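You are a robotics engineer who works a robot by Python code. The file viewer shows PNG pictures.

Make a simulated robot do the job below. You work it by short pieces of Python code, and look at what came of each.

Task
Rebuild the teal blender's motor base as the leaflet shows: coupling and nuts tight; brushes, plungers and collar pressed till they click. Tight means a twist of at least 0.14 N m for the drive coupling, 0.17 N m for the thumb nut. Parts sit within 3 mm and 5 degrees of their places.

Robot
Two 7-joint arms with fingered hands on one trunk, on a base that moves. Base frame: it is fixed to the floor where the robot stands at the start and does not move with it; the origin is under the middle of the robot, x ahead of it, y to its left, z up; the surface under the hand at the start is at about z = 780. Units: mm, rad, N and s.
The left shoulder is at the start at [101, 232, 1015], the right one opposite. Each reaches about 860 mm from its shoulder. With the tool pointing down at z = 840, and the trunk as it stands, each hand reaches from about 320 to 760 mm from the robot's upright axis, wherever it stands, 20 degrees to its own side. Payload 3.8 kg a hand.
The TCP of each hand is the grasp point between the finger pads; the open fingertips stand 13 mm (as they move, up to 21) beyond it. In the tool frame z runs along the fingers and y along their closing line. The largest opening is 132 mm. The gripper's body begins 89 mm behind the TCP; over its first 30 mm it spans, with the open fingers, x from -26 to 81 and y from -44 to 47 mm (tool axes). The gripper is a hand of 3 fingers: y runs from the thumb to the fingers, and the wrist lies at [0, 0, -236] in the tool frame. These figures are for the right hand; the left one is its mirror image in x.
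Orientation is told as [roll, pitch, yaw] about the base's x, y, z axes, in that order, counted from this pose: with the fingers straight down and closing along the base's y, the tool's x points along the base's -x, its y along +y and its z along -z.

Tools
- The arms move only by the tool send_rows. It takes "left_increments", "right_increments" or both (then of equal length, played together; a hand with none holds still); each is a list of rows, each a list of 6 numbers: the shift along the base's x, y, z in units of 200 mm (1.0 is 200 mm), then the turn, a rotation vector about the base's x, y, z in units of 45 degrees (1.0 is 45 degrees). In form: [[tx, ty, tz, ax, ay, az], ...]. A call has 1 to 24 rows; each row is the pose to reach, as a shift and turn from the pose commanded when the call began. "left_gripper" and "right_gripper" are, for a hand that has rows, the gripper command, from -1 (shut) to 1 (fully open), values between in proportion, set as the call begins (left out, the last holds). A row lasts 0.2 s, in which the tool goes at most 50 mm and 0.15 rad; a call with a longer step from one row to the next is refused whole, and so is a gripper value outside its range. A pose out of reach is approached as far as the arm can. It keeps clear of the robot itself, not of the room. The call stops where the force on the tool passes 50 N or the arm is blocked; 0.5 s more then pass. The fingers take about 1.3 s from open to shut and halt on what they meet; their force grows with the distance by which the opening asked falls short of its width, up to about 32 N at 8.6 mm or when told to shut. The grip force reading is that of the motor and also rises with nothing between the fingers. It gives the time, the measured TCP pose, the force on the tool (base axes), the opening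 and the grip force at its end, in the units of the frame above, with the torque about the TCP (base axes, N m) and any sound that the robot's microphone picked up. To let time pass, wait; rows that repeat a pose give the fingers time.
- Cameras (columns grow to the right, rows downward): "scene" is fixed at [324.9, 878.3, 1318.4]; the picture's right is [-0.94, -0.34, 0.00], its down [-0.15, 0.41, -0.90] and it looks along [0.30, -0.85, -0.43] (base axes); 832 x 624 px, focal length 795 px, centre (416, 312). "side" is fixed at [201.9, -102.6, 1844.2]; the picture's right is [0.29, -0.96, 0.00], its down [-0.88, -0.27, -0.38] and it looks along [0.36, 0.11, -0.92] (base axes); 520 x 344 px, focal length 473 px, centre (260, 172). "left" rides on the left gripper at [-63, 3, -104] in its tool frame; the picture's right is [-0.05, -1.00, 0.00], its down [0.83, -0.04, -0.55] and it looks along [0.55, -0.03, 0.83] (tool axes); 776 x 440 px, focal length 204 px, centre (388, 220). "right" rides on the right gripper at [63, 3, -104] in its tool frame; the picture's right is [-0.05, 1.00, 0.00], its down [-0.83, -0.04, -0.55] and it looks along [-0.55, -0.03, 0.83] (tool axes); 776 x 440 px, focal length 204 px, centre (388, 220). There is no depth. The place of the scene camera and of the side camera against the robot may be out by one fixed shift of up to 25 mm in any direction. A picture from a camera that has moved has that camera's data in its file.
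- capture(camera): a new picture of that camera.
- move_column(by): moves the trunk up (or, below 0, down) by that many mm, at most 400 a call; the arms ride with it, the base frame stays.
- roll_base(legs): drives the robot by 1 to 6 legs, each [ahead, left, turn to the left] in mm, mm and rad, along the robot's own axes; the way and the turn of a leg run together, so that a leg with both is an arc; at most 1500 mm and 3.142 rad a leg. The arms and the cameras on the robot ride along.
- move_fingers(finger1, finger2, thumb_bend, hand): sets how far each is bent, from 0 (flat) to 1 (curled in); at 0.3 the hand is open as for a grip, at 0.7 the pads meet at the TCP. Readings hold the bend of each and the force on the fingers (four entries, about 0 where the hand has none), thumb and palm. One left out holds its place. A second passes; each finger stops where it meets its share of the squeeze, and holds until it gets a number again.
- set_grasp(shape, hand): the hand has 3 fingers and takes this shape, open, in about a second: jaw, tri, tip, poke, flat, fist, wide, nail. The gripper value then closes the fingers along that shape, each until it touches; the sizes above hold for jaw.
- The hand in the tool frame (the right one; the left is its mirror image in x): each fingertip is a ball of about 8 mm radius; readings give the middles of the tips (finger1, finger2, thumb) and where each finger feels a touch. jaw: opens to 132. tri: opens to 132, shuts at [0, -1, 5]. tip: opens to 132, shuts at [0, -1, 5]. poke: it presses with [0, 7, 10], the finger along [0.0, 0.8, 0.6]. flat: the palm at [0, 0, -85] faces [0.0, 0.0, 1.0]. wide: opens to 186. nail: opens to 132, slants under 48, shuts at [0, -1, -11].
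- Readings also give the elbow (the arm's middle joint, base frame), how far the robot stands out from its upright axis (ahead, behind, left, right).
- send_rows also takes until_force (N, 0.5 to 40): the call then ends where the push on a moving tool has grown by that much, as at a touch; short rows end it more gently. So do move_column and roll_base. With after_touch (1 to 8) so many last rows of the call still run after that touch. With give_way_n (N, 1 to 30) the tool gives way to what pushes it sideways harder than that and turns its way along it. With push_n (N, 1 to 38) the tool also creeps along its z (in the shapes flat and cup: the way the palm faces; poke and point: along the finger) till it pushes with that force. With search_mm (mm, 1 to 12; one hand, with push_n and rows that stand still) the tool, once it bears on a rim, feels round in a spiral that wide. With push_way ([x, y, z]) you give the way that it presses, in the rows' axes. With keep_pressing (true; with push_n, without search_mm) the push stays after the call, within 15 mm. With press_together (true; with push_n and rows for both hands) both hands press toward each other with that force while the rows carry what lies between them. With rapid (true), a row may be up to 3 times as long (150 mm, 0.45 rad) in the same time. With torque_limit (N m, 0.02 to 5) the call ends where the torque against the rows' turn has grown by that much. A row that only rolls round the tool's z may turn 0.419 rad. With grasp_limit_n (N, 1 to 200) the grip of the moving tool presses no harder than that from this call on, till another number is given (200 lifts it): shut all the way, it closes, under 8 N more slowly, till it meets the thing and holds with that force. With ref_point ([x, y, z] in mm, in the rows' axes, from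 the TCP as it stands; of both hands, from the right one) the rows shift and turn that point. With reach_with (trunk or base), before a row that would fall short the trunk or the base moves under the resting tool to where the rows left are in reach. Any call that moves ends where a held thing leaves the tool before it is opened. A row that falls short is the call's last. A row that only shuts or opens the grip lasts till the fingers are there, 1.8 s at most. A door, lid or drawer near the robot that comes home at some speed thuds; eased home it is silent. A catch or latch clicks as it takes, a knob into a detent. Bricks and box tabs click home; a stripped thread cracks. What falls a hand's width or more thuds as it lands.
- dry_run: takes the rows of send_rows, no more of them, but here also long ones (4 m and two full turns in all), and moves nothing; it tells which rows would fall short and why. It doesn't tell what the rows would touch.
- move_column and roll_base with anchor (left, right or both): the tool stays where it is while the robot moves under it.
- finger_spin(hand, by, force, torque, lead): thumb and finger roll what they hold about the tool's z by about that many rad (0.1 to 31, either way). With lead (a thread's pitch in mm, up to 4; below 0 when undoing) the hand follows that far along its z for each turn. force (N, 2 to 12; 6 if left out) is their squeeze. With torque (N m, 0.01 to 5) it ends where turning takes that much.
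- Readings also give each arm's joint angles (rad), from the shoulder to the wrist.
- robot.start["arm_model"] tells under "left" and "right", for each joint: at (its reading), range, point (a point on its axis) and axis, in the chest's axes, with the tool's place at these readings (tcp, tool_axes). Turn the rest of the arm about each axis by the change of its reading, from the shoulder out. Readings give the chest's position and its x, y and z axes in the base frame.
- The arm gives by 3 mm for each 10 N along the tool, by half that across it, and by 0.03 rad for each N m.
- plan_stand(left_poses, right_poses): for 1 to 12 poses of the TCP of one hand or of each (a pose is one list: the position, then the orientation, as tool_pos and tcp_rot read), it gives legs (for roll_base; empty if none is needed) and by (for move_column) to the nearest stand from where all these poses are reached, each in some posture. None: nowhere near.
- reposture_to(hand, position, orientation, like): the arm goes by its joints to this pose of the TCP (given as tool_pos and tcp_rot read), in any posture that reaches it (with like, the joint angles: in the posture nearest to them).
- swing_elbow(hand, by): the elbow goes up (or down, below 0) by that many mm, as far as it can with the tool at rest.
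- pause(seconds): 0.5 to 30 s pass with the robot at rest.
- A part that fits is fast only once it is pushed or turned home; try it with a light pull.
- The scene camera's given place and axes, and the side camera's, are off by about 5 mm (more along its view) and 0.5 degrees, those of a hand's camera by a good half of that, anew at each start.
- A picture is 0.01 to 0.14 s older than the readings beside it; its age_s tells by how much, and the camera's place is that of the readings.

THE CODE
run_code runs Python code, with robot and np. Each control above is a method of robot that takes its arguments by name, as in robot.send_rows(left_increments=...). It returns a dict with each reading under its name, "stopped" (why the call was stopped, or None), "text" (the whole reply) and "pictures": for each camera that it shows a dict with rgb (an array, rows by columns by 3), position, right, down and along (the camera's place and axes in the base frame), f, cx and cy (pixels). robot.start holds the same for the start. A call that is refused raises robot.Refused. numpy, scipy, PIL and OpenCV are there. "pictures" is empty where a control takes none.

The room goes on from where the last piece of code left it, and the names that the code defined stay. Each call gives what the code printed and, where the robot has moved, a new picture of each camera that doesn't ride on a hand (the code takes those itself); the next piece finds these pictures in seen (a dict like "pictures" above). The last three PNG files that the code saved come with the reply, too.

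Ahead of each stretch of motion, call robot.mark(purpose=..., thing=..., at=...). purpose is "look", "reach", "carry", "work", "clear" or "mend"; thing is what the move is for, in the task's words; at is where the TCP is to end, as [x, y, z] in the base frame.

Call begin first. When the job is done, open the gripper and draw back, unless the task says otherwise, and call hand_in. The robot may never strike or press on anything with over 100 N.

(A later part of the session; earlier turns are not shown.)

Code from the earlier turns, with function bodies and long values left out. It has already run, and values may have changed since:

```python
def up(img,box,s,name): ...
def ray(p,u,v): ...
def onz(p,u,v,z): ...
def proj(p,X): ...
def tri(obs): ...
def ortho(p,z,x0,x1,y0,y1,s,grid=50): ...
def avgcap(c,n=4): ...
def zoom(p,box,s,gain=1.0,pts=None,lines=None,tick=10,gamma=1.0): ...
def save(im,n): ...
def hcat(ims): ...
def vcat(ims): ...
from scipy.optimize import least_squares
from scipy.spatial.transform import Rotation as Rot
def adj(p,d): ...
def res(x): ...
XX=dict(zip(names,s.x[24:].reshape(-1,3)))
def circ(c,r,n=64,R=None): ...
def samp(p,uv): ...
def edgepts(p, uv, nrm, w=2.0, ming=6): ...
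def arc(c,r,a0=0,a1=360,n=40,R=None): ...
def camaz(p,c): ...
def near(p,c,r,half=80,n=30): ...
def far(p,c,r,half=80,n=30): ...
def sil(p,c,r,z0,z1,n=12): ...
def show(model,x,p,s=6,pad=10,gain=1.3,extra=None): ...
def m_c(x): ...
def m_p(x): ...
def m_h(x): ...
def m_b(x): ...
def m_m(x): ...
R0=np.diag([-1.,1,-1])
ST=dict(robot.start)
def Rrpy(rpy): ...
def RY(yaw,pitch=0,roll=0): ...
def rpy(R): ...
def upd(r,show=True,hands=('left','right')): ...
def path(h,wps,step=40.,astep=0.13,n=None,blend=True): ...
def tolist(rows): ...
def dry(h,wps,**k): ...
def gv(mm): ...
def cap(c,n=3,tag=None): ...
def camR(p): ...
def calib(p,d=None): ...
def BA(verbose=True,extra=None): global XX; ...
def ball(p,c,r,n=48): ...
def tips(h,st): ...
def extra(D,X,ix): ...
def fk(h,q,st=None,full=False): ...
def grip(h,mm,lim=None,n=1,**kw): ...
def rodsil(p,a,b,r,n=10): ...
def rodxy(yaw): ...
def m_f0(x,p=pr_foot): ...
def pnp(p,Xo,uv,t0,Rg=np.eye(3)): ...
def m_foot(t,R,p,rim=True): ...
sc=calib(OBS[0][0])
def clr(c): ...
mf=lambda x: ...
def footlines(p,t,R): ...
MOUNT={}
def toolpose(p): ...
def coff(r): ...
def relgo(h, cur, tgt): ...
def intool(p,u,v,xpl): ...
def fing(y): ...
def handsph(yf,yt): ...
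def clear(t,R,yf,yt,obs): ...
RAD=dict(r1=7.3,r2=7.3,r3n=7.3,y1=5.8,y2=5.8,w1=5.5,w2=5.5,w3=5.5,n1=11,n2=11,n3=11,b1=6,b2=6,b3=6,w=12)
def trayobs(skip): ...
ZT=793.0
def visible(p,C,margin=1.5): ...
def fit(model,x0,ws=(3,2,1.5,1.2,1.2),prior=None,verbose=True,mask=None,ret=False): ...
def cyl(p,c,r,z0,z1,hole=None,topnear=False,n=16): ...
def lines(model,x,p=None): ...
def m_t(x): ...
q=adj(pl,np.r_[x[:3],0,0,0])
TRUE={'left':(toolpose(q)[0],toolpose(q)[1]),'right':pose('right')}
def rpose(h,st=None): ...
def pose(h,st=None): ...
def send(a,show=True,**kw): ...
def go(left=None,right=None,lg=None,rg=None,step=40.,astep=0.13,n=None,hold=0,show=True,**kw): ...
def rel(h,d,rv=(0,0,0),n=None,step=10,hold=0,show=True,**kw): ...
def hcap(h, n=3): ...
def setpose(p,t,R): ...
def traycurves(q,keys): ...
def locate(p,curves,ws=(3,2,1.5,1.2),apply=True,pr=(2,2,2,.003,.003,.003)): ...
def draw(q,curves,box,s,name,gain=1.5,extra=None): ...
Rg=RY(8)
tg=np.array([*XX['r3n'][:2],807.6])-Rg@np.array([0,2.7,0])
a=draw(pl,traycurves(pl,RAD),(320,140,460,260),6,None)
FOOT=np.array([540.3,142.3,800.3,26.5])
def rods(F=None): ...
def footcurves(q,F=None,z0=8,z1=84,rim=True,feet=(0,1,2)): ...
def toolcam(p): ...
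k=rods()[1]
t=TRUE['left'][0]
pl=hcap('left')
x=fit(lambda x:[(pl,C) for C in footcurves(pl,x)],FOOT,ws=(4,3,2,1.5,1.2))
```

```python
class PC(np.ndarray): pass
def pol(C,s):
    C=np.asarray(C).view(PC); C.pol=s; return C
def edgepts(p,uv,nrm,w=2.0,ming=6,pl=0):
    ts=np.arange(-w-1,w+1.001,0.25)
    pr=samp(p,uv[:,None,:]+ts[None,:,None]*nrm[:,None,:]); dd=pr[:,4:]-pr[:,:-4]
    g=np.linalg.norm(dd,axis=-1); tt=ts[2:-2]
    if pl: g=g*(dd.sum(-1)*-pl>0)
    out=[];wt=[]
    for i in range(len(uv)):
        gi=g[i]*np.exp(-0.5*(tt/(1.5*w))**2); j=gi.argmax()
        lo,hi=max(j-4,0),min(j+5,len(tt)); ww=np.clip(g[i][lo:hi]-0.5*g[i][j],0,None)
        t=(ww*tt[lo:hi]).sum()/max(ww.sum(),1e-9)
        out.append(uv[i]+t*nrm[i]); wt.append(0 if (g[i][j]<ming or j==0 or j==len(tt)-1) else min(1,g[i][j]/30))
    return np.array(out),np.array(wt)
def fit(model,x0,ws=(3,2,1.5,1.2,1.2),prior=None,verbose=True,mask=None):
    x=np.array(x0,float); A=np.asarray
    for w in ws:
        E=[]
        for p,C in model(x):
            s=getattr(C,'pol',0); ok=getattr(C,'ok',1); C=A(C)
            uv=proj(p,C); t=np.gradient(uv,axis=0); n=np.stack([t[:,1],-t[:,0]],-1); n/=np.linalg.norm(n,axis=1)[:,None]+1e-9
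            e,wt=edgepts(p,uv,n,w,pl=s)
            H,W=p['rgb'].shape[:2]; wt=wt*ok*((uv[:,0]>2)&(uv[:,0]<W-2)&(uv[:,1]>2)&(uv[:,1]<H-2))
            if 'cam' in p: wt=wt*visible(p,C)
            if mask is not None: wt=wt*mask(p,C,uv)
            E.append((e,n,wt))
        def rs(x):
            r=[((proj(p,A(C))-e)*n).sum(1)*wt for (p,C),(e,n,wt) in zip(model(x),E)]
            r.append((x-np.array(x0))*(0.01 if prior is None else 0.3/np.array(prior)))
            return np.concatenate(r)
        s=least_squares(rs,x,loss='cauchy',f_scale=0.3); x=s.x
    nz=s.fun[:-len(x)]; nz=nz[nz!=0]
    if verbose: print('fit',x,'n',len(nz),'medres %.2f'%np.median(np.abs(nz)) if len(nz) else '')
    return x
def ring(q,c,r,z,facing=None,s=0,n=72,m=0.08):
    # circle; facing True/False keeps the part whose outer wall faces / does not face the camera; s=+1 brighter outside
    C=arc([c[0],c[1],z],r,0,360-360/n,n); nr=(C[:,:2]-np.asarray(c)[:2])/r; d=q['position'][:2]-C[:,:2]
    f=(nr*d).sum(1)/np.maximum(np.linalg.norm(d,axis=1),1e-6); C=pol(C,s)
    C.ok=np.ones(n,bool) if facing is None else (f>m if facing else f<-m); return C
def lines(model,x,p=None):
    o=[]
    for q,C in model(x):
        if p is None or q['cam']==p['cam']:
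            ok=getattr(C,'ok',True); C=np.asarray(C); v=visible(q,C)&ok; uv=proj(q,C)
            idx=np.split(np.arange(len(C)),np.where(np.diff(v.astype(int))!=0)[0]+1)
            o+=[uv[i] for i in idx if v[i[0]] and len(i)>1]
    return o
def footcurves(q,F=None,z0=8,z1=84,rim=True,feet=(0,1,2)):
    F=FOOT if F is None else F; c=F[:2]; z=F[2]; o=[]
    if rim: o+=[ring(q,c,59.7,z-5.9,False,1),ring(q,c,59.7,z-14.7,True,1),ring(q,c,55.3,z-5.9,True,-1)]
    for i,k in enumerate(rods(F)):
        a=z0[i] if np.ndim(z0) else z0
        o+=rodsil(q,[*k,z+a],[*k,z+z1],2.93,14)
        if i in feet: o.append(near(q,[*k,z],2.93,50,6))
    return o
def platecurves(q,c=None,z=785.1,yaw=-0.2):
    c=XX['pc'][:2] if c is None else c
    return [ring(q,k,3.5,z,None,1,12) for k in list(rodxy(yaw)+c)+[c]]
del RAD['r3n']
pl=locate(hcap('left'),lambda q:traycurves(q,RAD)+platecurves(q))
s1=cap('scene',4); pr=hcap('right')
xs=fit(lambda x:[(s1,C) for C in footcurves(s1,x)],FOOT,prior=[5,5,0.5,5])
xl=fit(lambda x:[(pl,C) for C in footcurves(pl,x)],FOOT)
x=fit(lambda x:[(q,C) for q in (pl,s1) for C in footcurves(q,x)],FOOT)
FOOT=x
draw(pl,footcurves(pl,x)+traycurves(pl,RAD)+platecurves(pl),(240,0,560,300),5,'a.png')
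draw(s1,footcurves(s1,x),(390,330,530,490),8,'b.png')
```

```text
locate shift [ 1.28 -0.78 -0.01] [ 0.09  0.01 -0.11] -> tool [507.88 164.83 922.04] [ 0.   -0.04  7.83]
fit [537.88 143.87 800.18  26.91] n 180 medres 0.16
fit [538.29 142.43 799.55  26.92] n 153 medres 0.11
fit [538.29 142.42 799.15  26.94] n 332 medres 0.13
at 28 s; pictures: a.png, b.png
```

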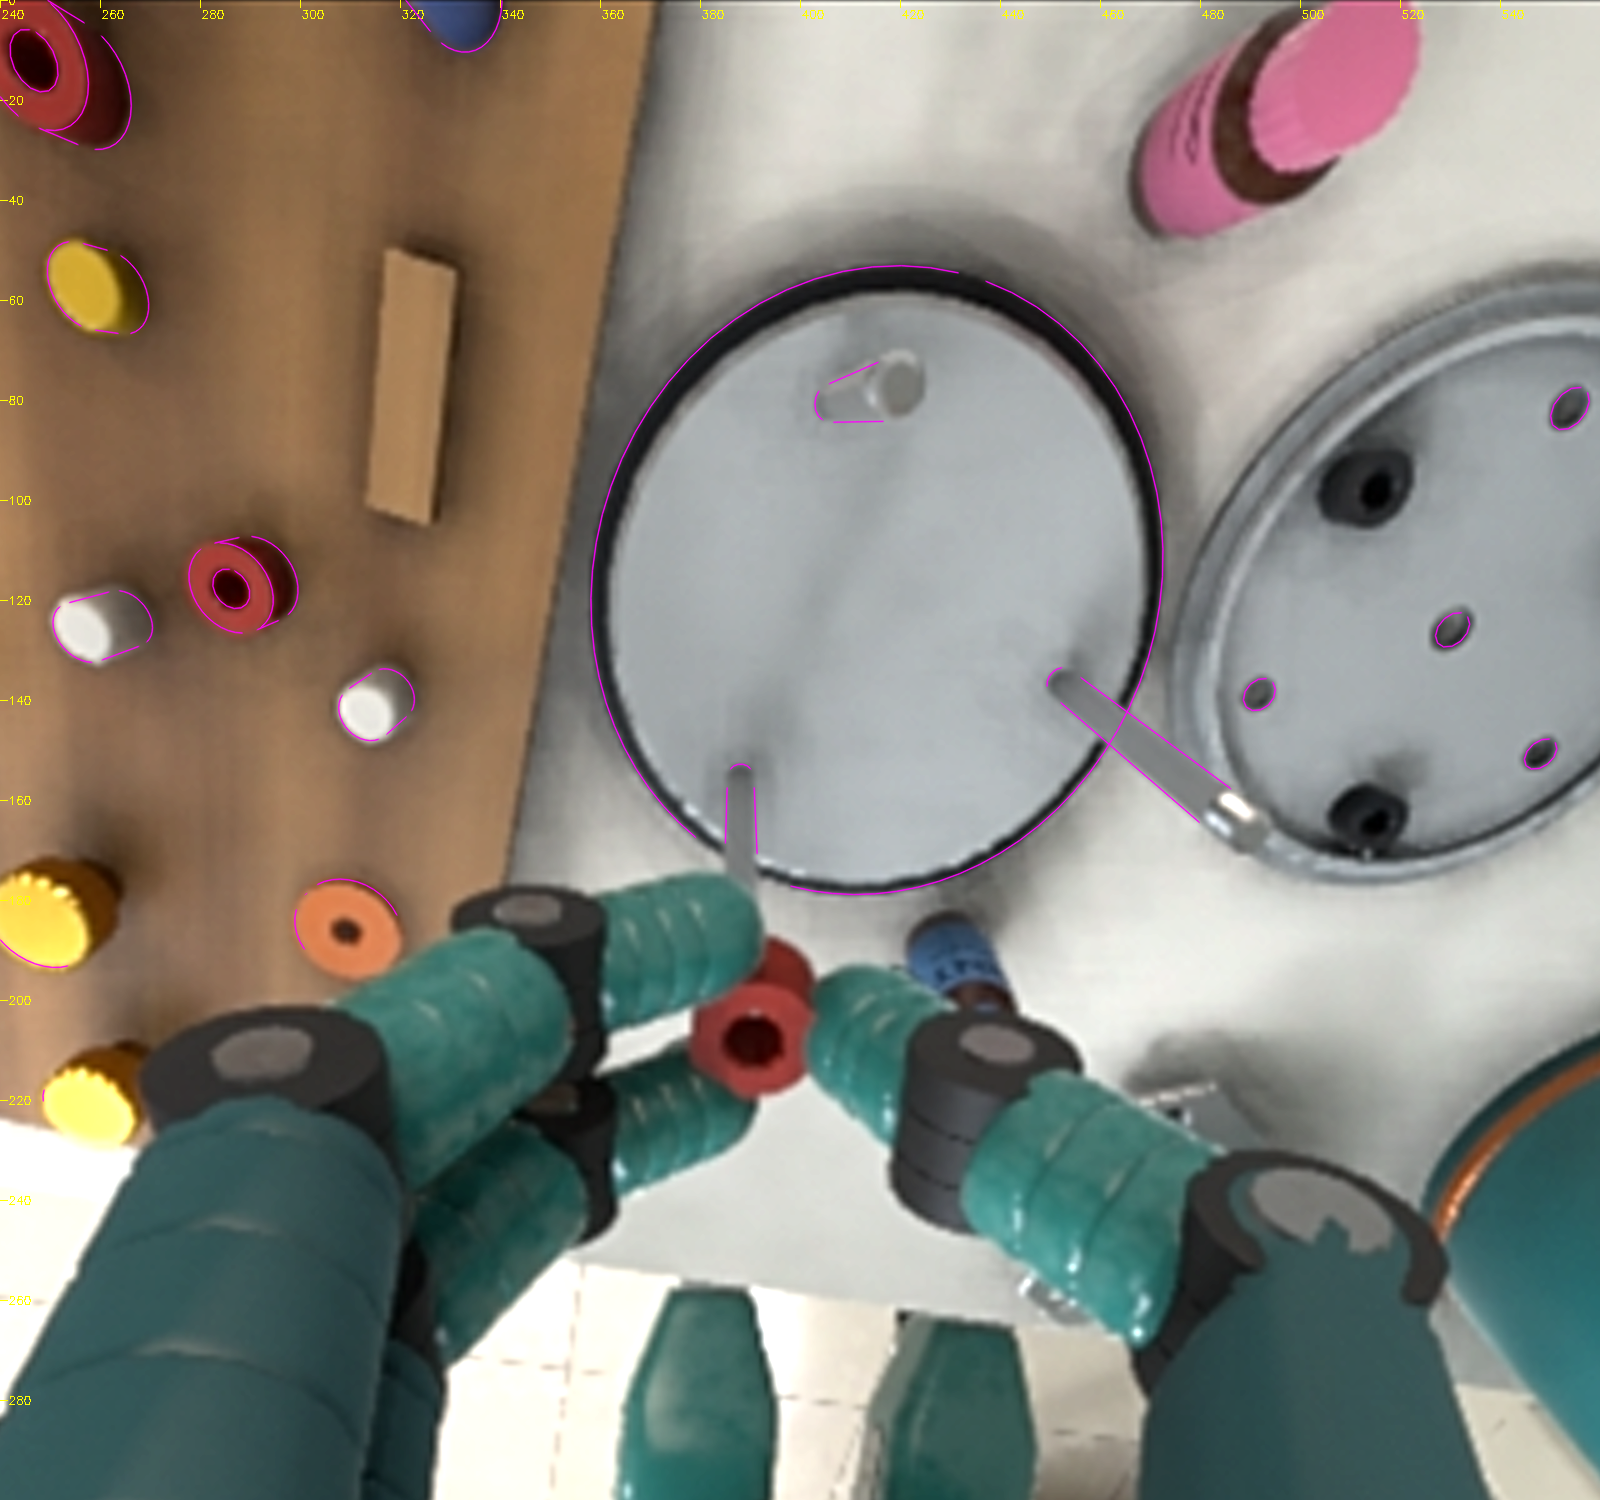

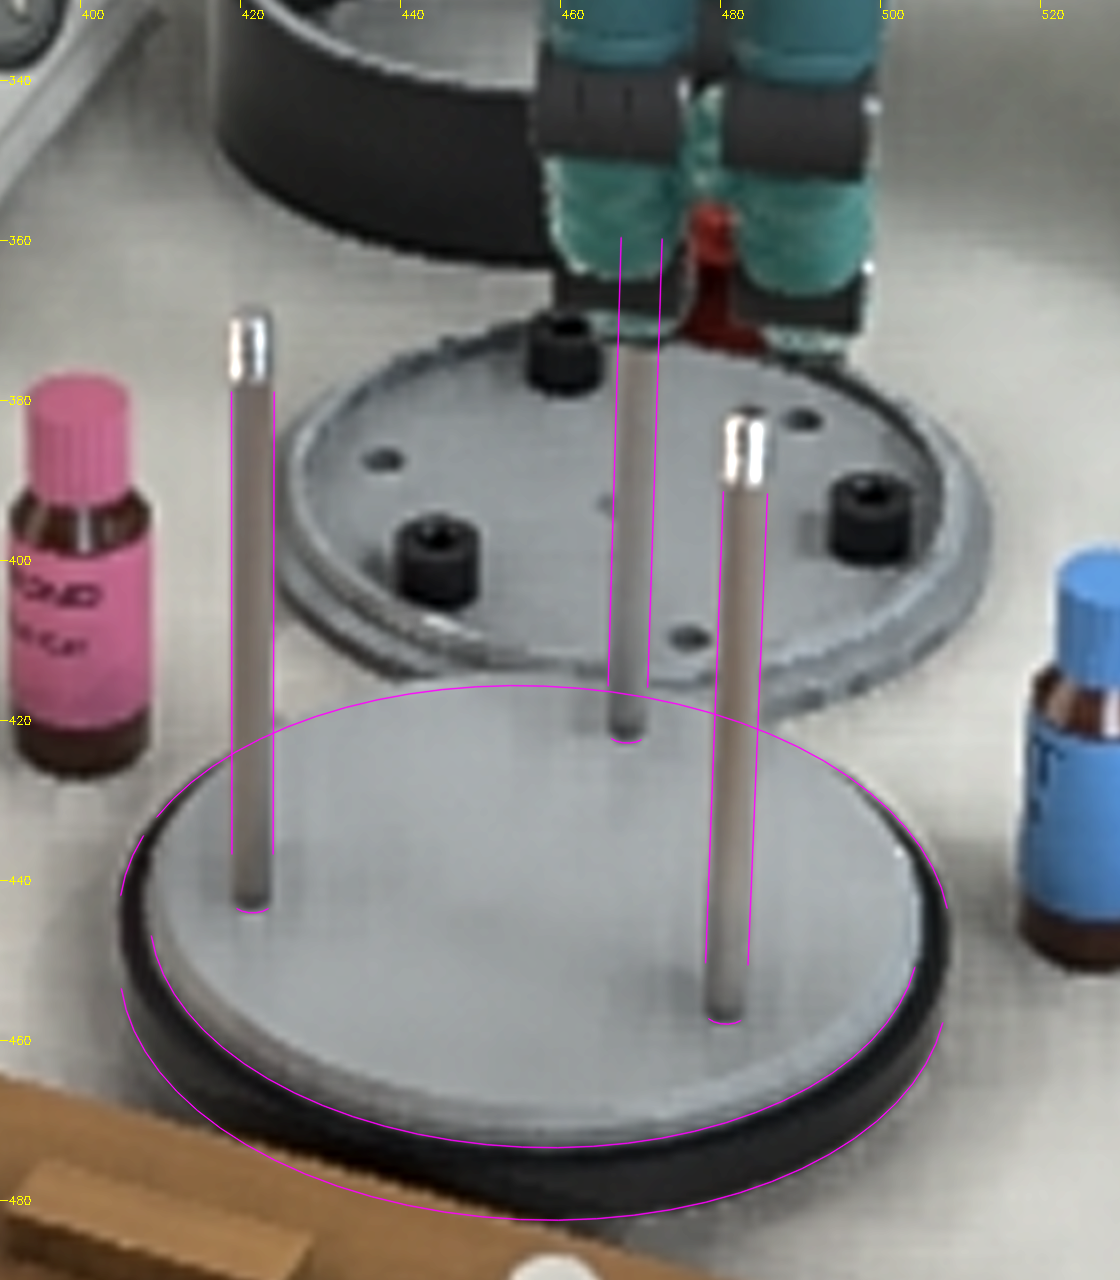

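```python
def spacer(q,x,r=7.95,hole=3.5,h=13.5):
    c=x[:2];z=x[2]
    return [ring(q,c,r,z,None,0,36),ring(q,c,hole,z,None,1,20),ring(q,c,r,z-h,True,0,36)]
def heldfit(q,curves,off,sig=(3,3,0.15),**k):
    t,R=toolpose(q); x0=t+R@np.array(off,float)
    x=fit(lambda x:[(q,C) for C in curves(q,x)],x0,prior=sig,**k); o=R.T@(x-t); print('   in tool',o); return x,o
x,off=heldfit(pl,spacer,[0,-1,0.63])
draw(pl,spacer(pl,x),(360,170,420,235),12,'a.png')
print(rods()[1],x,rods()[1]-x[:2])
ZTIP=FOOT[2]+96.5
d=np.r_[rods()[1]-x[:2],ZTIP+3-(x[2]-13.5)]
r=rel('left',d,n=2)
def relocate(h='left',extra=None,**k):
    return locate(hcap(h),lambda q:traycurves(q,RAD)+platecurves(q)+footcurves(q,**k)+(extra(q) if extra else []))
pl=relocate(); x,off=heldfit(pl,spacer,off); print('err',rods()[1]-x[:2])
```

```text
fit [507.43 163.87 921.45] n 37 medres 0.14
   in tool [ 0.58 -0.89  0.59]
[504.01 164.73] [507.43 163.87 921.45] [-3.42  0.86]
t 28.4 stopped: None
   left_touch [[-7.1, 2.9, 4.1], [7.0, 2.4, 3.7], [0.2, -7.6, 3.3]]
   left joints allow a turn about the tool's z of [2.618, -3.491]
   left [502.9, 165.6, 913.0] [-0.29 -0.06  7.68] F [0.1, 0.3, 0.6] M [0.0, 0.0, 0.03] gap 7.3 gf 12.0 ff [5.4, 5.0, 0.0, 0.0, 9.1, 0.0]
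   est left [504.43 165.69 912.74] [-0.   -0.04  7.83]
   locate shift [-0.59  1.12 -0.13] [-0.08  0.03 -0.05] -> tool [503.78 166.7  912.67] [-0.08  0.    7.78]
fit [503.36 165.75 912.12] n 37 medres 0.10
   in tool [ 0.54 -0.89  0.56]
err [ 0.65 -1.02]
at 28 s; pictures: scene, side, a.png
```

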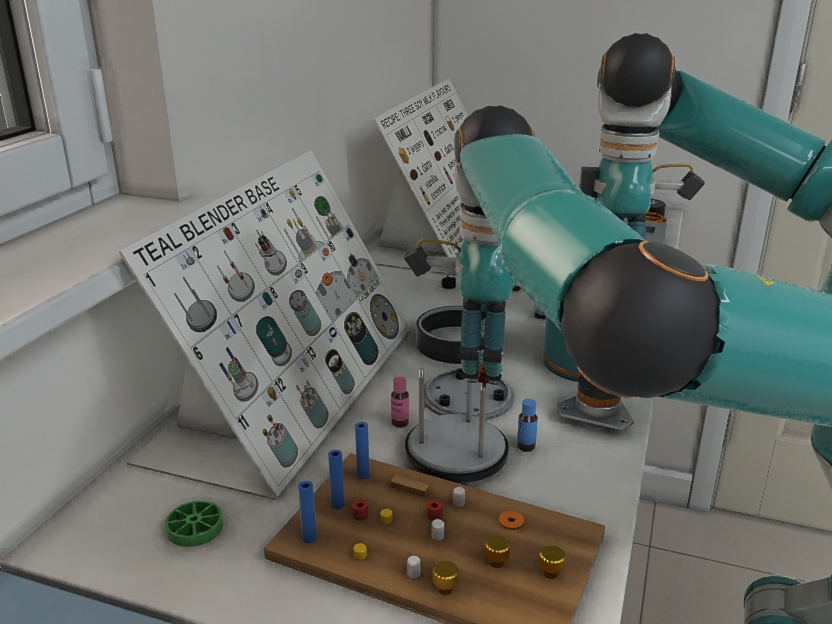

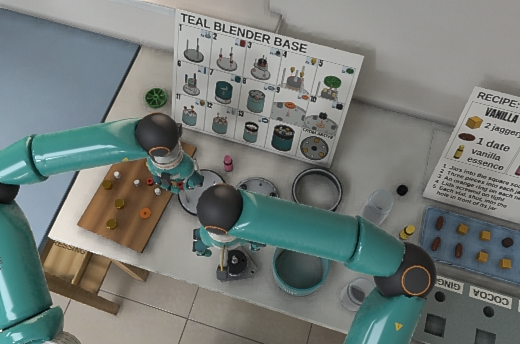

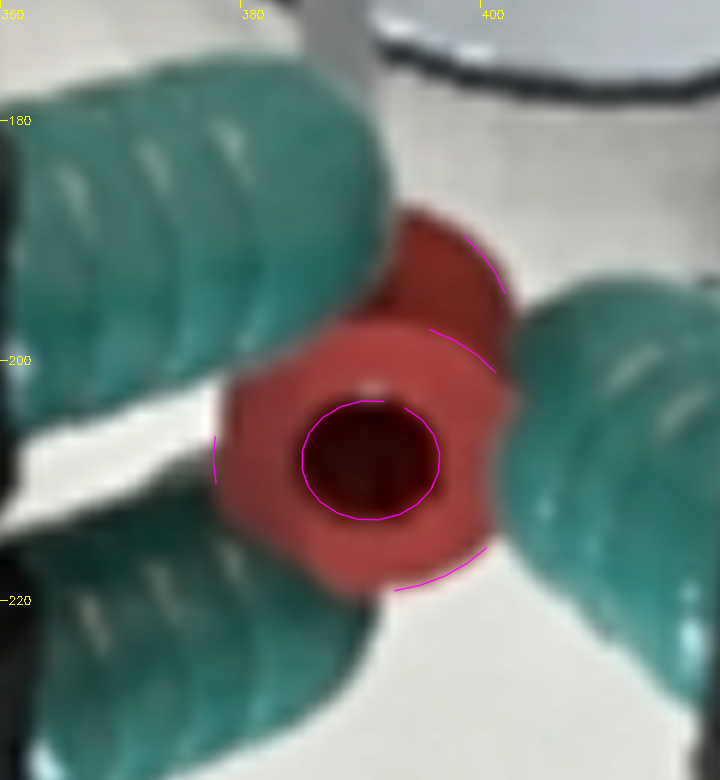

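```python
e=rods()[1]-x[:2]
r=rel('left',[0.7*e[0],0.7*e[1],-1.5],n=1)
pl=relocate(); x,off=heldfit(pl,spacer,off); e=rods()[1]-x[:2]; print('err',e)
if np.linalg.norm(e)<0.9:
    r=rel('left',[0.3*e[0],0.3*e[1],-14],step=2.5,until_force=2.5)
    pl=relocate(); x,off=heldfit(pl,spacer,off); e=rods()[1]-x[:2]; print('err',e)
draw(pl,footcurves(pl)+spacer(pl,x),(300,30,520,250),6,'a.png')
```

```text
t 28.9 stopped: None
   left_touch [[-7.1, 3.0, 5.1], [6.9, 1.7, 3.8], [0.9, -7.9, 3.1]]
   left joints allow a turn about the tool's z of [2.618, -3.491]
   left [503.1, 165.3, 910.1] [-0.29 -0.06  7.79] F [0.4, 0.2, 0.0] M [-0.01, 0.06, 0.02] gap 7.3 gf 11.7 ff [5.4, 4.9, 0.0, 0.0, 9.2, 0.0]
   est left [504.23 165.99 911.17] [-0.08  0.    7.78]
   locate shift [-0.39  0.75 -0.77] [0.07 0.03 0.06] -> tool [503.8  166.81 910.42] [-0.01  0.02  7.83]
fit [503.4  165.86 909.9 ] n 37 medres 0.12
   in tool [ 0.52 -0.88  0.53]
err [ 0.61 -1.13]
at 29 s; pictures: scene, side, a.png
```

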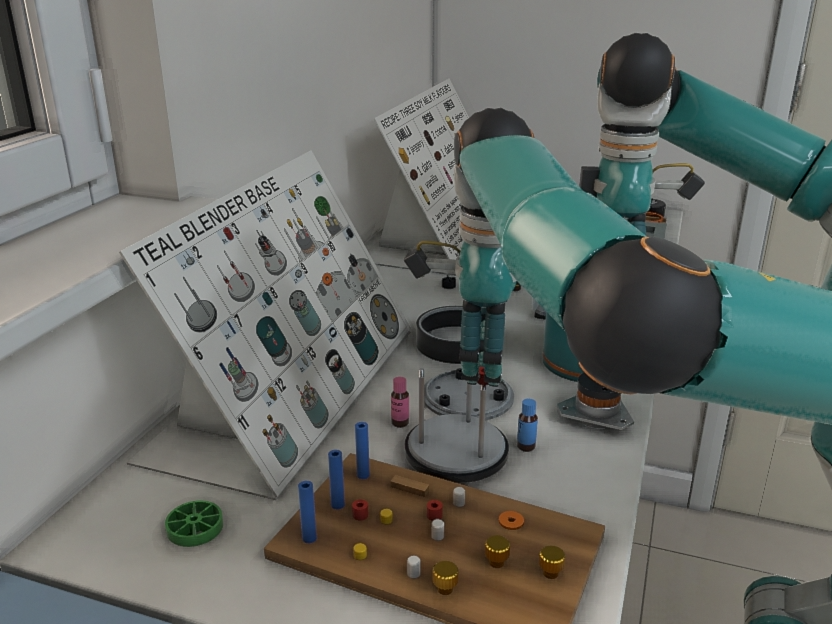

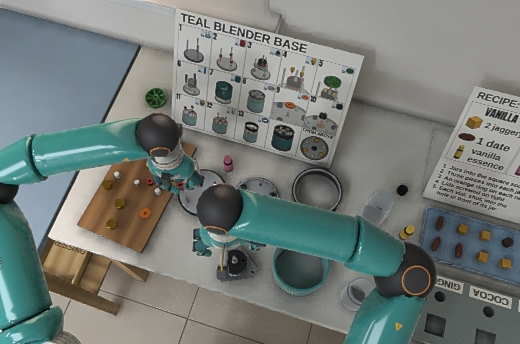

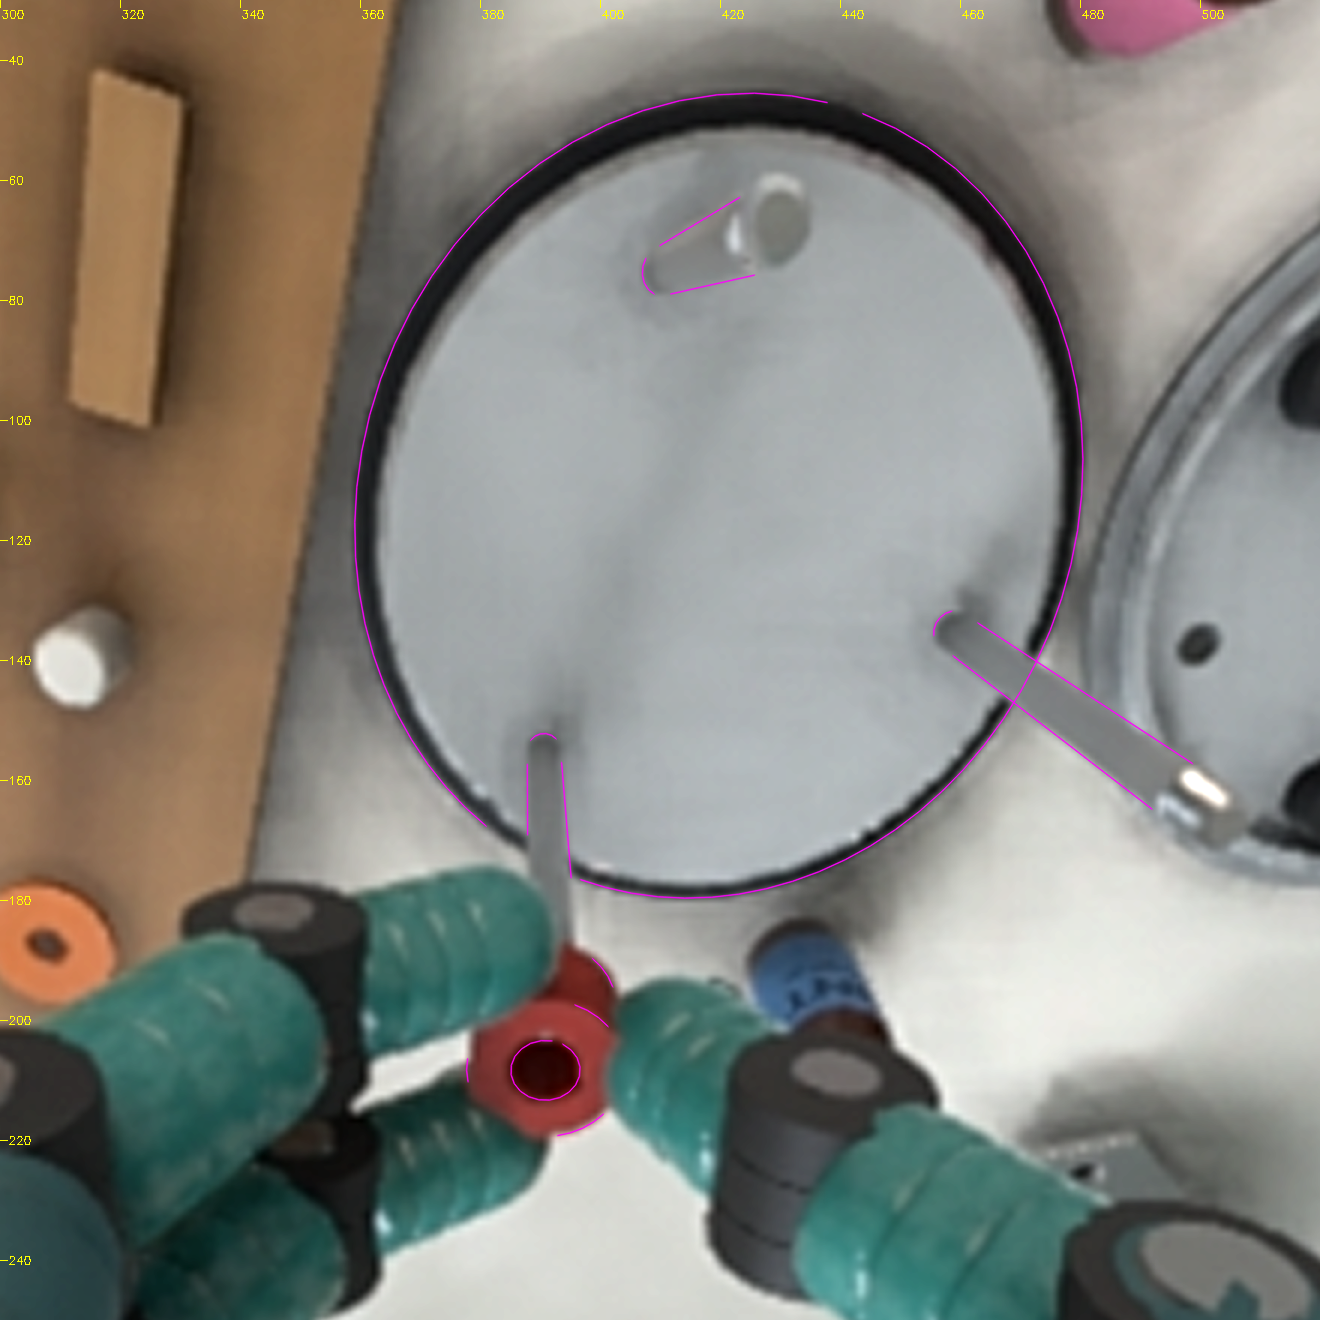

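```python
r=rel('left',[e[0],e[1],0],n=1)
pl=relocate(); x,off=heldfit(pl,spacer,off); e=rods()[1]-x[:2]; print('err',e)
if np.linalg.norm(e)<0.9:
    r=rel('left',[0.3*e[0],0.3*e[1],-14],step=2.5,until_force=2.5)
    pl=relocate(); x,off=heldfit(pl,spacer,off); e=rods()[1]-x[:2]; print('err',e)
draw(pl,footcurves(pl)+spacer(pl,x),(300,30,520,250),6,'a.png')
```

```text
t 29.2 stopped: None
   left_touch [[-6.5, 3.1, 3.5], [7.0, 1.6, 4.2], [-0.5, -8.0, 2.8]]
   left joints allow a turn about the tool's z of [2.618, -3.491]
   left [503.4, 165.8, 911.0] [-0.29 -0.06  7.79] F [-1.0, -0.5, -0.9] M [0.0, -0.01, -0.01] gap 7.3 gf 12.3 ff [5.4, 4.9, 0.0, 0.1, 9.3, 0.0]
   est left [504.41 165.67 910.42] [-0.01  0.02  7.83]
   locate shift [-0.18 -0.05  0.09] [-0.03 -0.02 -0.03] -> tool [504.26 165.6  910.51] [-0.05  0.    7.8 ]
fit [503.88 164.66 910.02] n 37 medres 0.13
   in tool [ 0.5  -0.88  0.49]
err [0.13 0.07]
t 30.7 stopped: None
   left_touch [[-7.1, 3.2, 3.8], [6.9, 2.5, 5.1], [0.2, -8.2, 3.2]]
   left joints allow a turn about the tool's z of [2.618, -3.316]
   left [504.5, 165.2, 897.4] [-0.29 -0.06  7.79] F [-1.5, 0.5, 0.0] M [0.02, 0.03, 0.0] gap 7.3 gf 11.9 ff [5.3, 5.7, 0.1, 0.0, 9.2, 0.1]
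   est left [504.3  165.61 896.53] [-0.05  0.    7.8 ]
   locate shift [0.58 0.36 0.65] [ 0.02 -0.04  0.01] -> tool [504.95 166.01 897.14] [-0.03 -0.04  7.81]
fit [504.49 164.92 896.68] n 36 medres 0.21
   in tool [ 0.61 -1.01  0.47]
err [-0.48 -0.2 ]
at 31 s; pictures: scene, side, a.png
```

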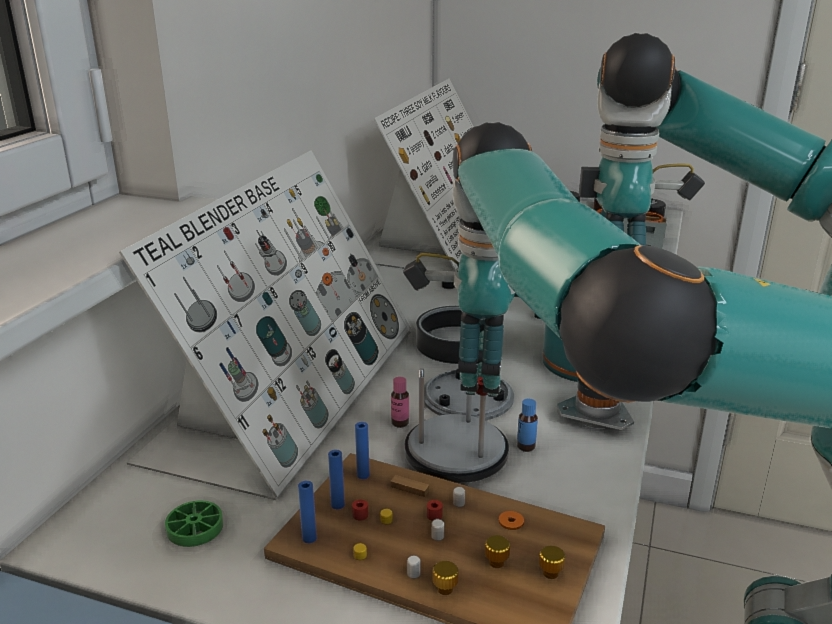

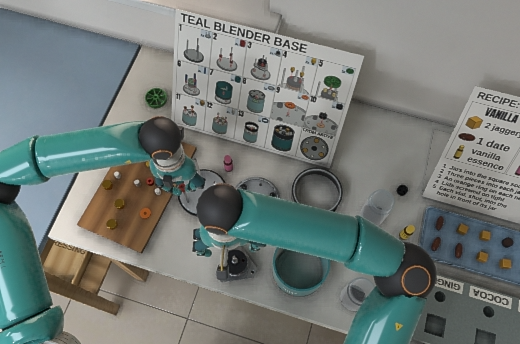

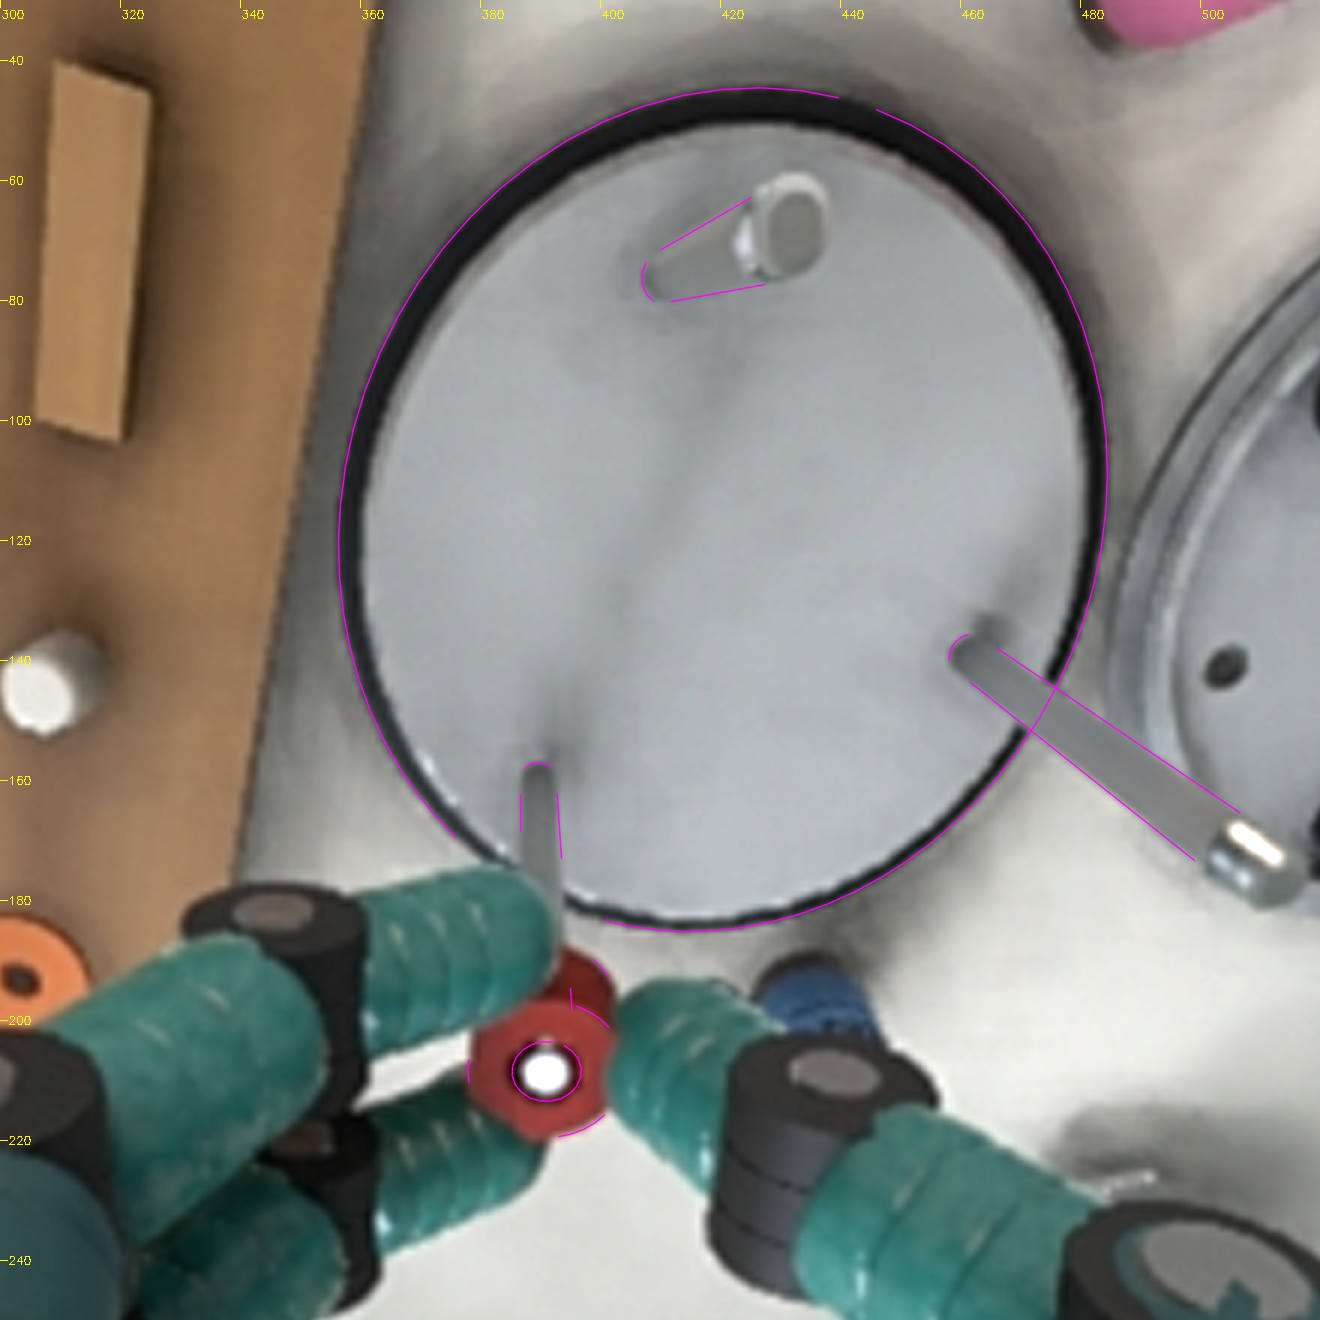

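```python
robot.mark(purpose='carry',thing='red spacer',at=[504,166,816])
r=rel('left',[-0.3,-0.1,816.5-TRUE['left'][0][2]],step=5,until_force=4)
pl=relocate(feet=(0,2),z1=60); x,off=heldfit(pl,spacer,off); e=rods()[1]-x[:2]; print('err',e)
draw(pl,footcurves(pl)+spacer(pl,x),(200,0,620,330),3.5,'a.png')
```

```text
t 34.5 stopped: None
   left_touch [[-7.0, 3.2, 5.1], [8.1, 2.4, 4.5], [0.0, -7.7, 2.6]]
   left joints allow a turn about the tool's z of [2.618, -3.316]
   left [504.3, 164.2, 816.7] [-0.29 -0.06  7.79] F [0.1, 0.8, 0.3] M [0.01, -0.01, 0.02] gap 6.7 gf 11.8 ff [6.2, 6.9, 0.0, 0.0, 9.3, 0.0]
   est left [504.61 165.68 816.53] [-0.07 -0.04  7.81]
   locate shift [-1.02 -0.43 -0.02] [-0.09 -0.15 -0.06] -> tool [503.85 165.14 816.39] [-0.18 -0.17  7.75]
fit [503.68 164.41 815.95] n 26 medres 0.35
   in tool [ 0.27 -0.7   0.44]
err [0.33 0.32]
at 35 s; pictures: scene, side, a.png
```

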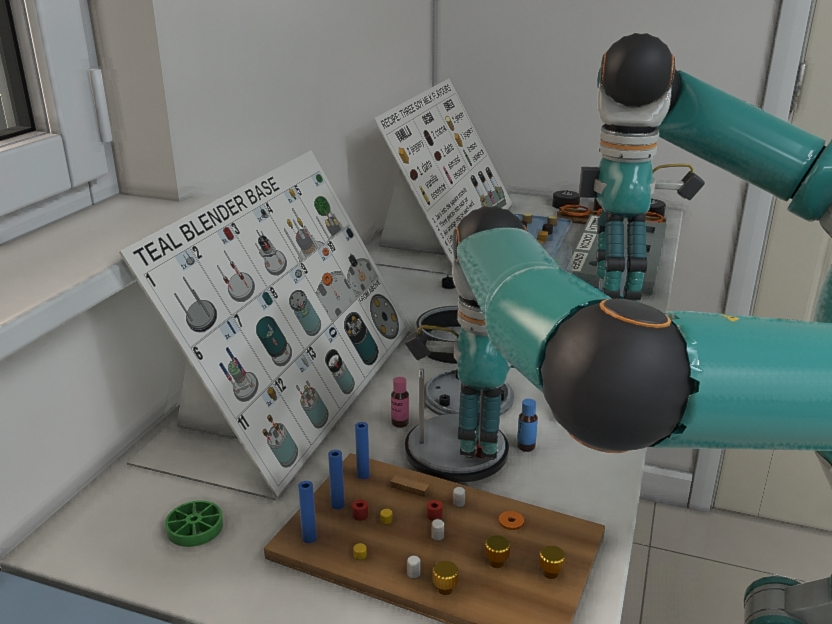

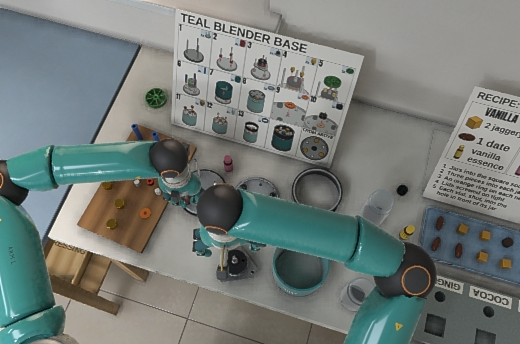

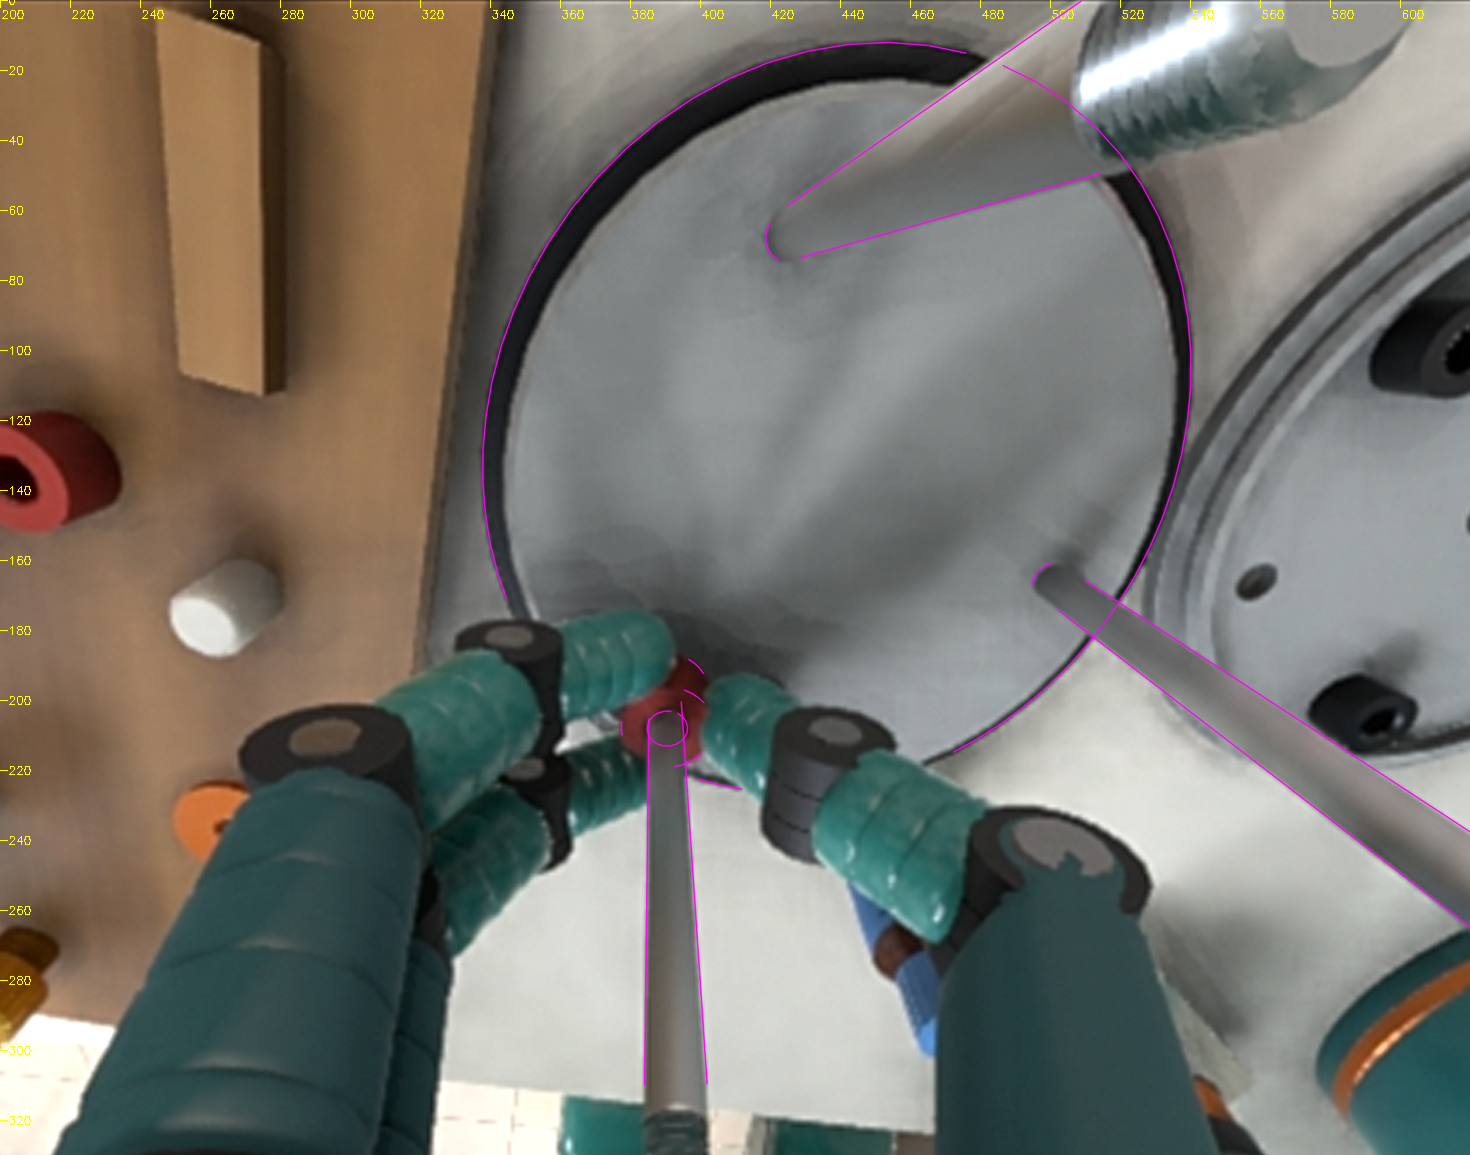

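```python
for k in ('r2','r1'):
  for yaw in (-24,-16,-8,0,8,16,24):
    Rg=RY(yaw); tg=np.array([*XX[k][:2],808.6])
    print(k,yaw,clear(tg,Rg,20.3,20.3,trayobs(k)),clear(tg,Rg,7,15,trayobs(k)))
robot.mark(purpose='clear',thing='red spacer',at=[504,166,920])
r=grip('left',25)
```

```text
r2 -24 {'w1': -5.5, 'w2': -2.5, 'y1': 9.8} {'w1': -2.8, 'w2': -2.0, 'y1': 14.5}
r2 -16 {'w2': -5.9, 'w1': -2.7, 'y1': 11.9} {'w2': -3.2, 'w1': -0.9, 'y1': 15.7}
r2 -8 {'w2': -9.0, 'w1': 0.6, 'y1': 14.5} {'w2': -3.4, 'w1': 1.7, 'y1': 17.2}
r2 0 {'w2': -9.2, 'w1': 4.1, 'y1': 17.4} {'w2': -2.9, 'w1': 4.6, 'y1': 18.8}
r2 8 {'w2': -7.6, 'w1': 7.6, 'y1': 20.3} {'w2': -1.5, 'w1': 7.6, 'y1': 20.4}
r2 16 {'w2': -4.8, 'w1': 11.0, 'y1': 23.4} {'w2': 0.4, 'w1': 10.6, 'y1': 21.8}
r2 24 {'w2': -1.1, 'w1': 14.0, 'y1': 26.7} {'w2': 2.9, 'w1': 13.5, 'y1': 22.9}
r1 -24 {'b3': -7.6, 'b2': 7.4, 'y1': 11.8} {'b3': -2.1, 'b2': 1.7, 'y1': 9.1}
r1 -16 {'b3': -7.2, 'b2': 10.6, 'y1': 14.4} {'b3': -2.6, 'b2': 3.0, 'y1': 7.1}
r1 -8 {'b3': -2.8, 'b2': 13.6, 'b1': 14.5} {'b3': -0.2, 'b2': 4.6, 'y1': 5.3}
r1 0 {'b3': 3.2, 'b1': 8.7, 'y1': 12.6} {'y1': 3.5, 'b3': 4.2, 'b2': 6.3}
r1 8 {'b1': 3.9, 'y1': 9.5, 'b3': 9.6} {'y1': 2.0, 'b1': 5.8, 'b2': 8.2}
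r1 16 {'b1': 1.0, 'y1': 6.3, 'b2': 11.0} {'y1': 0.8, 'b1': 3.3, 'b2': 10.1}
r1 24 {'b1': 1.0, 'y1': 3.1, 'b2': 8.2} {'y1': -0.2, 'b1': 3.3, 'b2': 7.7}
t 35.7 stopped: None
   left_mean force [0.03, 0.32, 0.05]
   right_mean force [-0.28, -0.09, 0.11]
   left joints allow a turn about the tool's z of [2.618, -3.316]
   left [504.3, 164.2, 816.8] [-0.29 -0.06  7.79] F [-0.2, -0.4, 0.7] M [-0.01, -0.02, 0.02] gap 27.3 gf 0.1 ff [0.1, 0.1, 0.0, 0.0, 0.0, 0.0]
   tips [[-12.2, 19.8, 4.4], [12.1, 20.8, 5.0], [0.3, -22.3, 4.2]] [0.63, 0.62, 0.61]
at 36 s; pictures: scene, side
```

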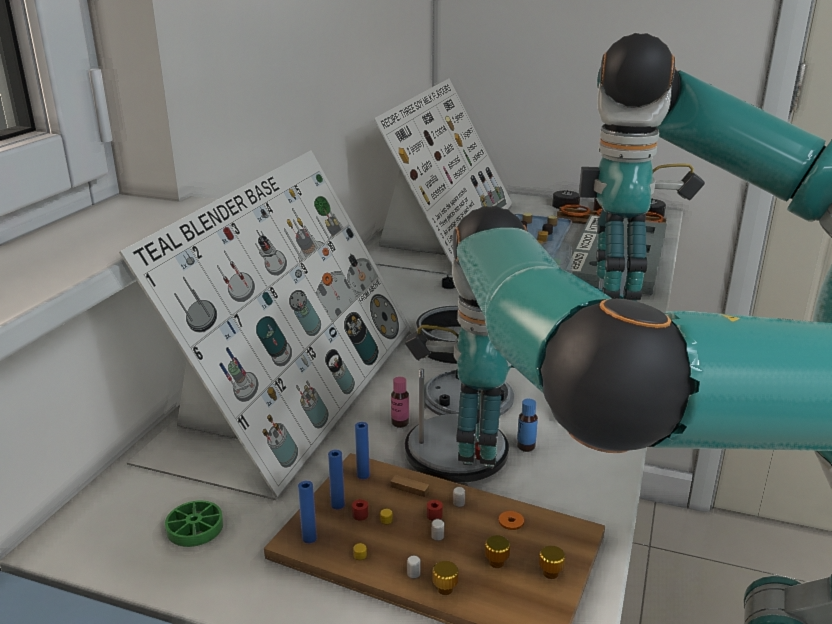

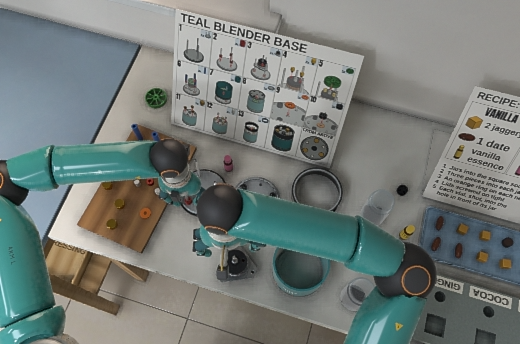

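```python
BL=[onz(sc,*uv,800) for uv in((396,479),(409.5,482.8),(423,486.5))]; print(BL)
def trayobs(skip):
    o={k:(XX[k],r) for k,r in RAD.items() if k!=skip}; o.update({f'blk{i}':(b,7.5) for i,b in enumerate(BL)}); return o
def scan(k,z,yo,yc,yaws=range(-90,100,10)):
    for yaw in yaws:
        Rg=RY(yaw); tg=np.array([*XX[k][:2],z]); a=clear(tg,Rg,yo,yo,trayobs(k)); b=clear(tg,Rg,*yc,trayobs(k))
        print(k,yaw,list(a.items())[0],list(b.items())[0],end=' | ')
    print()
scan('r2',808.6,21,(7,15)); scan('r1',808.6,21,(7,15))
```

```text
[array([578.3 , 234.58, 800.  ]), array([562.53, 236.  , 800.  ]), array([547.02, 237.25, 800.  ])]
r2 -90 ('blk2', 5.7) ('blk2', 9.6) | r2 -80 ('y1', 8.1) ('w1', 9.0) | r2 -70 ('w1', 4.8) ('w1', 5.2) | r2 -60 ('w1', 0.3) ('w1', 1.5) | r2 -50 ('w1', -4.0) ('w1', -1.6) | r2 -40 ('w1', -6.9) ('w1', -3.4) | r2 -30 ('w1', -7.1) ('w1', -3.5) | r2 -20 ('w1', -4.5) ('w2', -2.7) | r2 -10 ('w2', -8.5) ('w2', -3.4) | r2 0 ('w2', -9.2) ('w2', -2.9) | r2 10 ('w2', -7.3) ('w2', -1.1) | r2 20 ('w2', -3.2) ('w2', 1.6) | r2 30 ('w2', -3.8) ('w2', 1.2) | r2 40 ('w2', -7.8) ('w2', -1.3) | r2 50 ('w2', -9.3) ('w2', -3.0) | r2 60 ('w2', -8.0) ('w2', -3.4) | r2 70 ('w2', -3.6) ('w2', -2.5) | r2 80 ('w2', 0.4) ('w2', -0.4) | r2 90 ('w1', 1.3) ('w1', 0.7) | 
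r1 -90 ('b2', -10.6) ('b2', -11.6) | r1 -80 ('b2', -14.9) ('b2', -15.9) | r1 -70 ('b2', -11.3) ('b2', -12.2) | r1 -60 ('b2', -7.0) ('b2', -8.1) | r1 -50 ('b3', -8.4) ('b2', -4.4) | r1 -40 ('b3', -5.1) ('b2', -1.5) | r1 -30 ('b3', -5.2) ('b3', 0.0) | r1 -20 ('b3', -8.4) ('b3', -2.7) | r1 -10 ('b3', -4.3) ('b3', -1.0) | r1 0 ('b3', 3.2) ('y1', 3.5) | r1 10 ('b1', 2.7) ('y1', 1.7) | r1 20 ('b1', 0.3) ('y1', 0.3) | r1 30 ('y1', 1.0) ('y1', -0.8) | r1 40 ('y1', -3.2) ('y1', -1.5) | r1 50 ('y1', -7.1) ('b2', -3.1) | r1 60 ('b2', -7.5) ('b2', -7.9) | r1 70 ('b2', -12.5) ('b2', -13.0) | r1 80 ('b2', -14.0) ('b2', -14.5) | r1 90 ('b2', -9.0) ('b2', -9.4) |
at 36 s; pictures: none, as the robot has not moved
```

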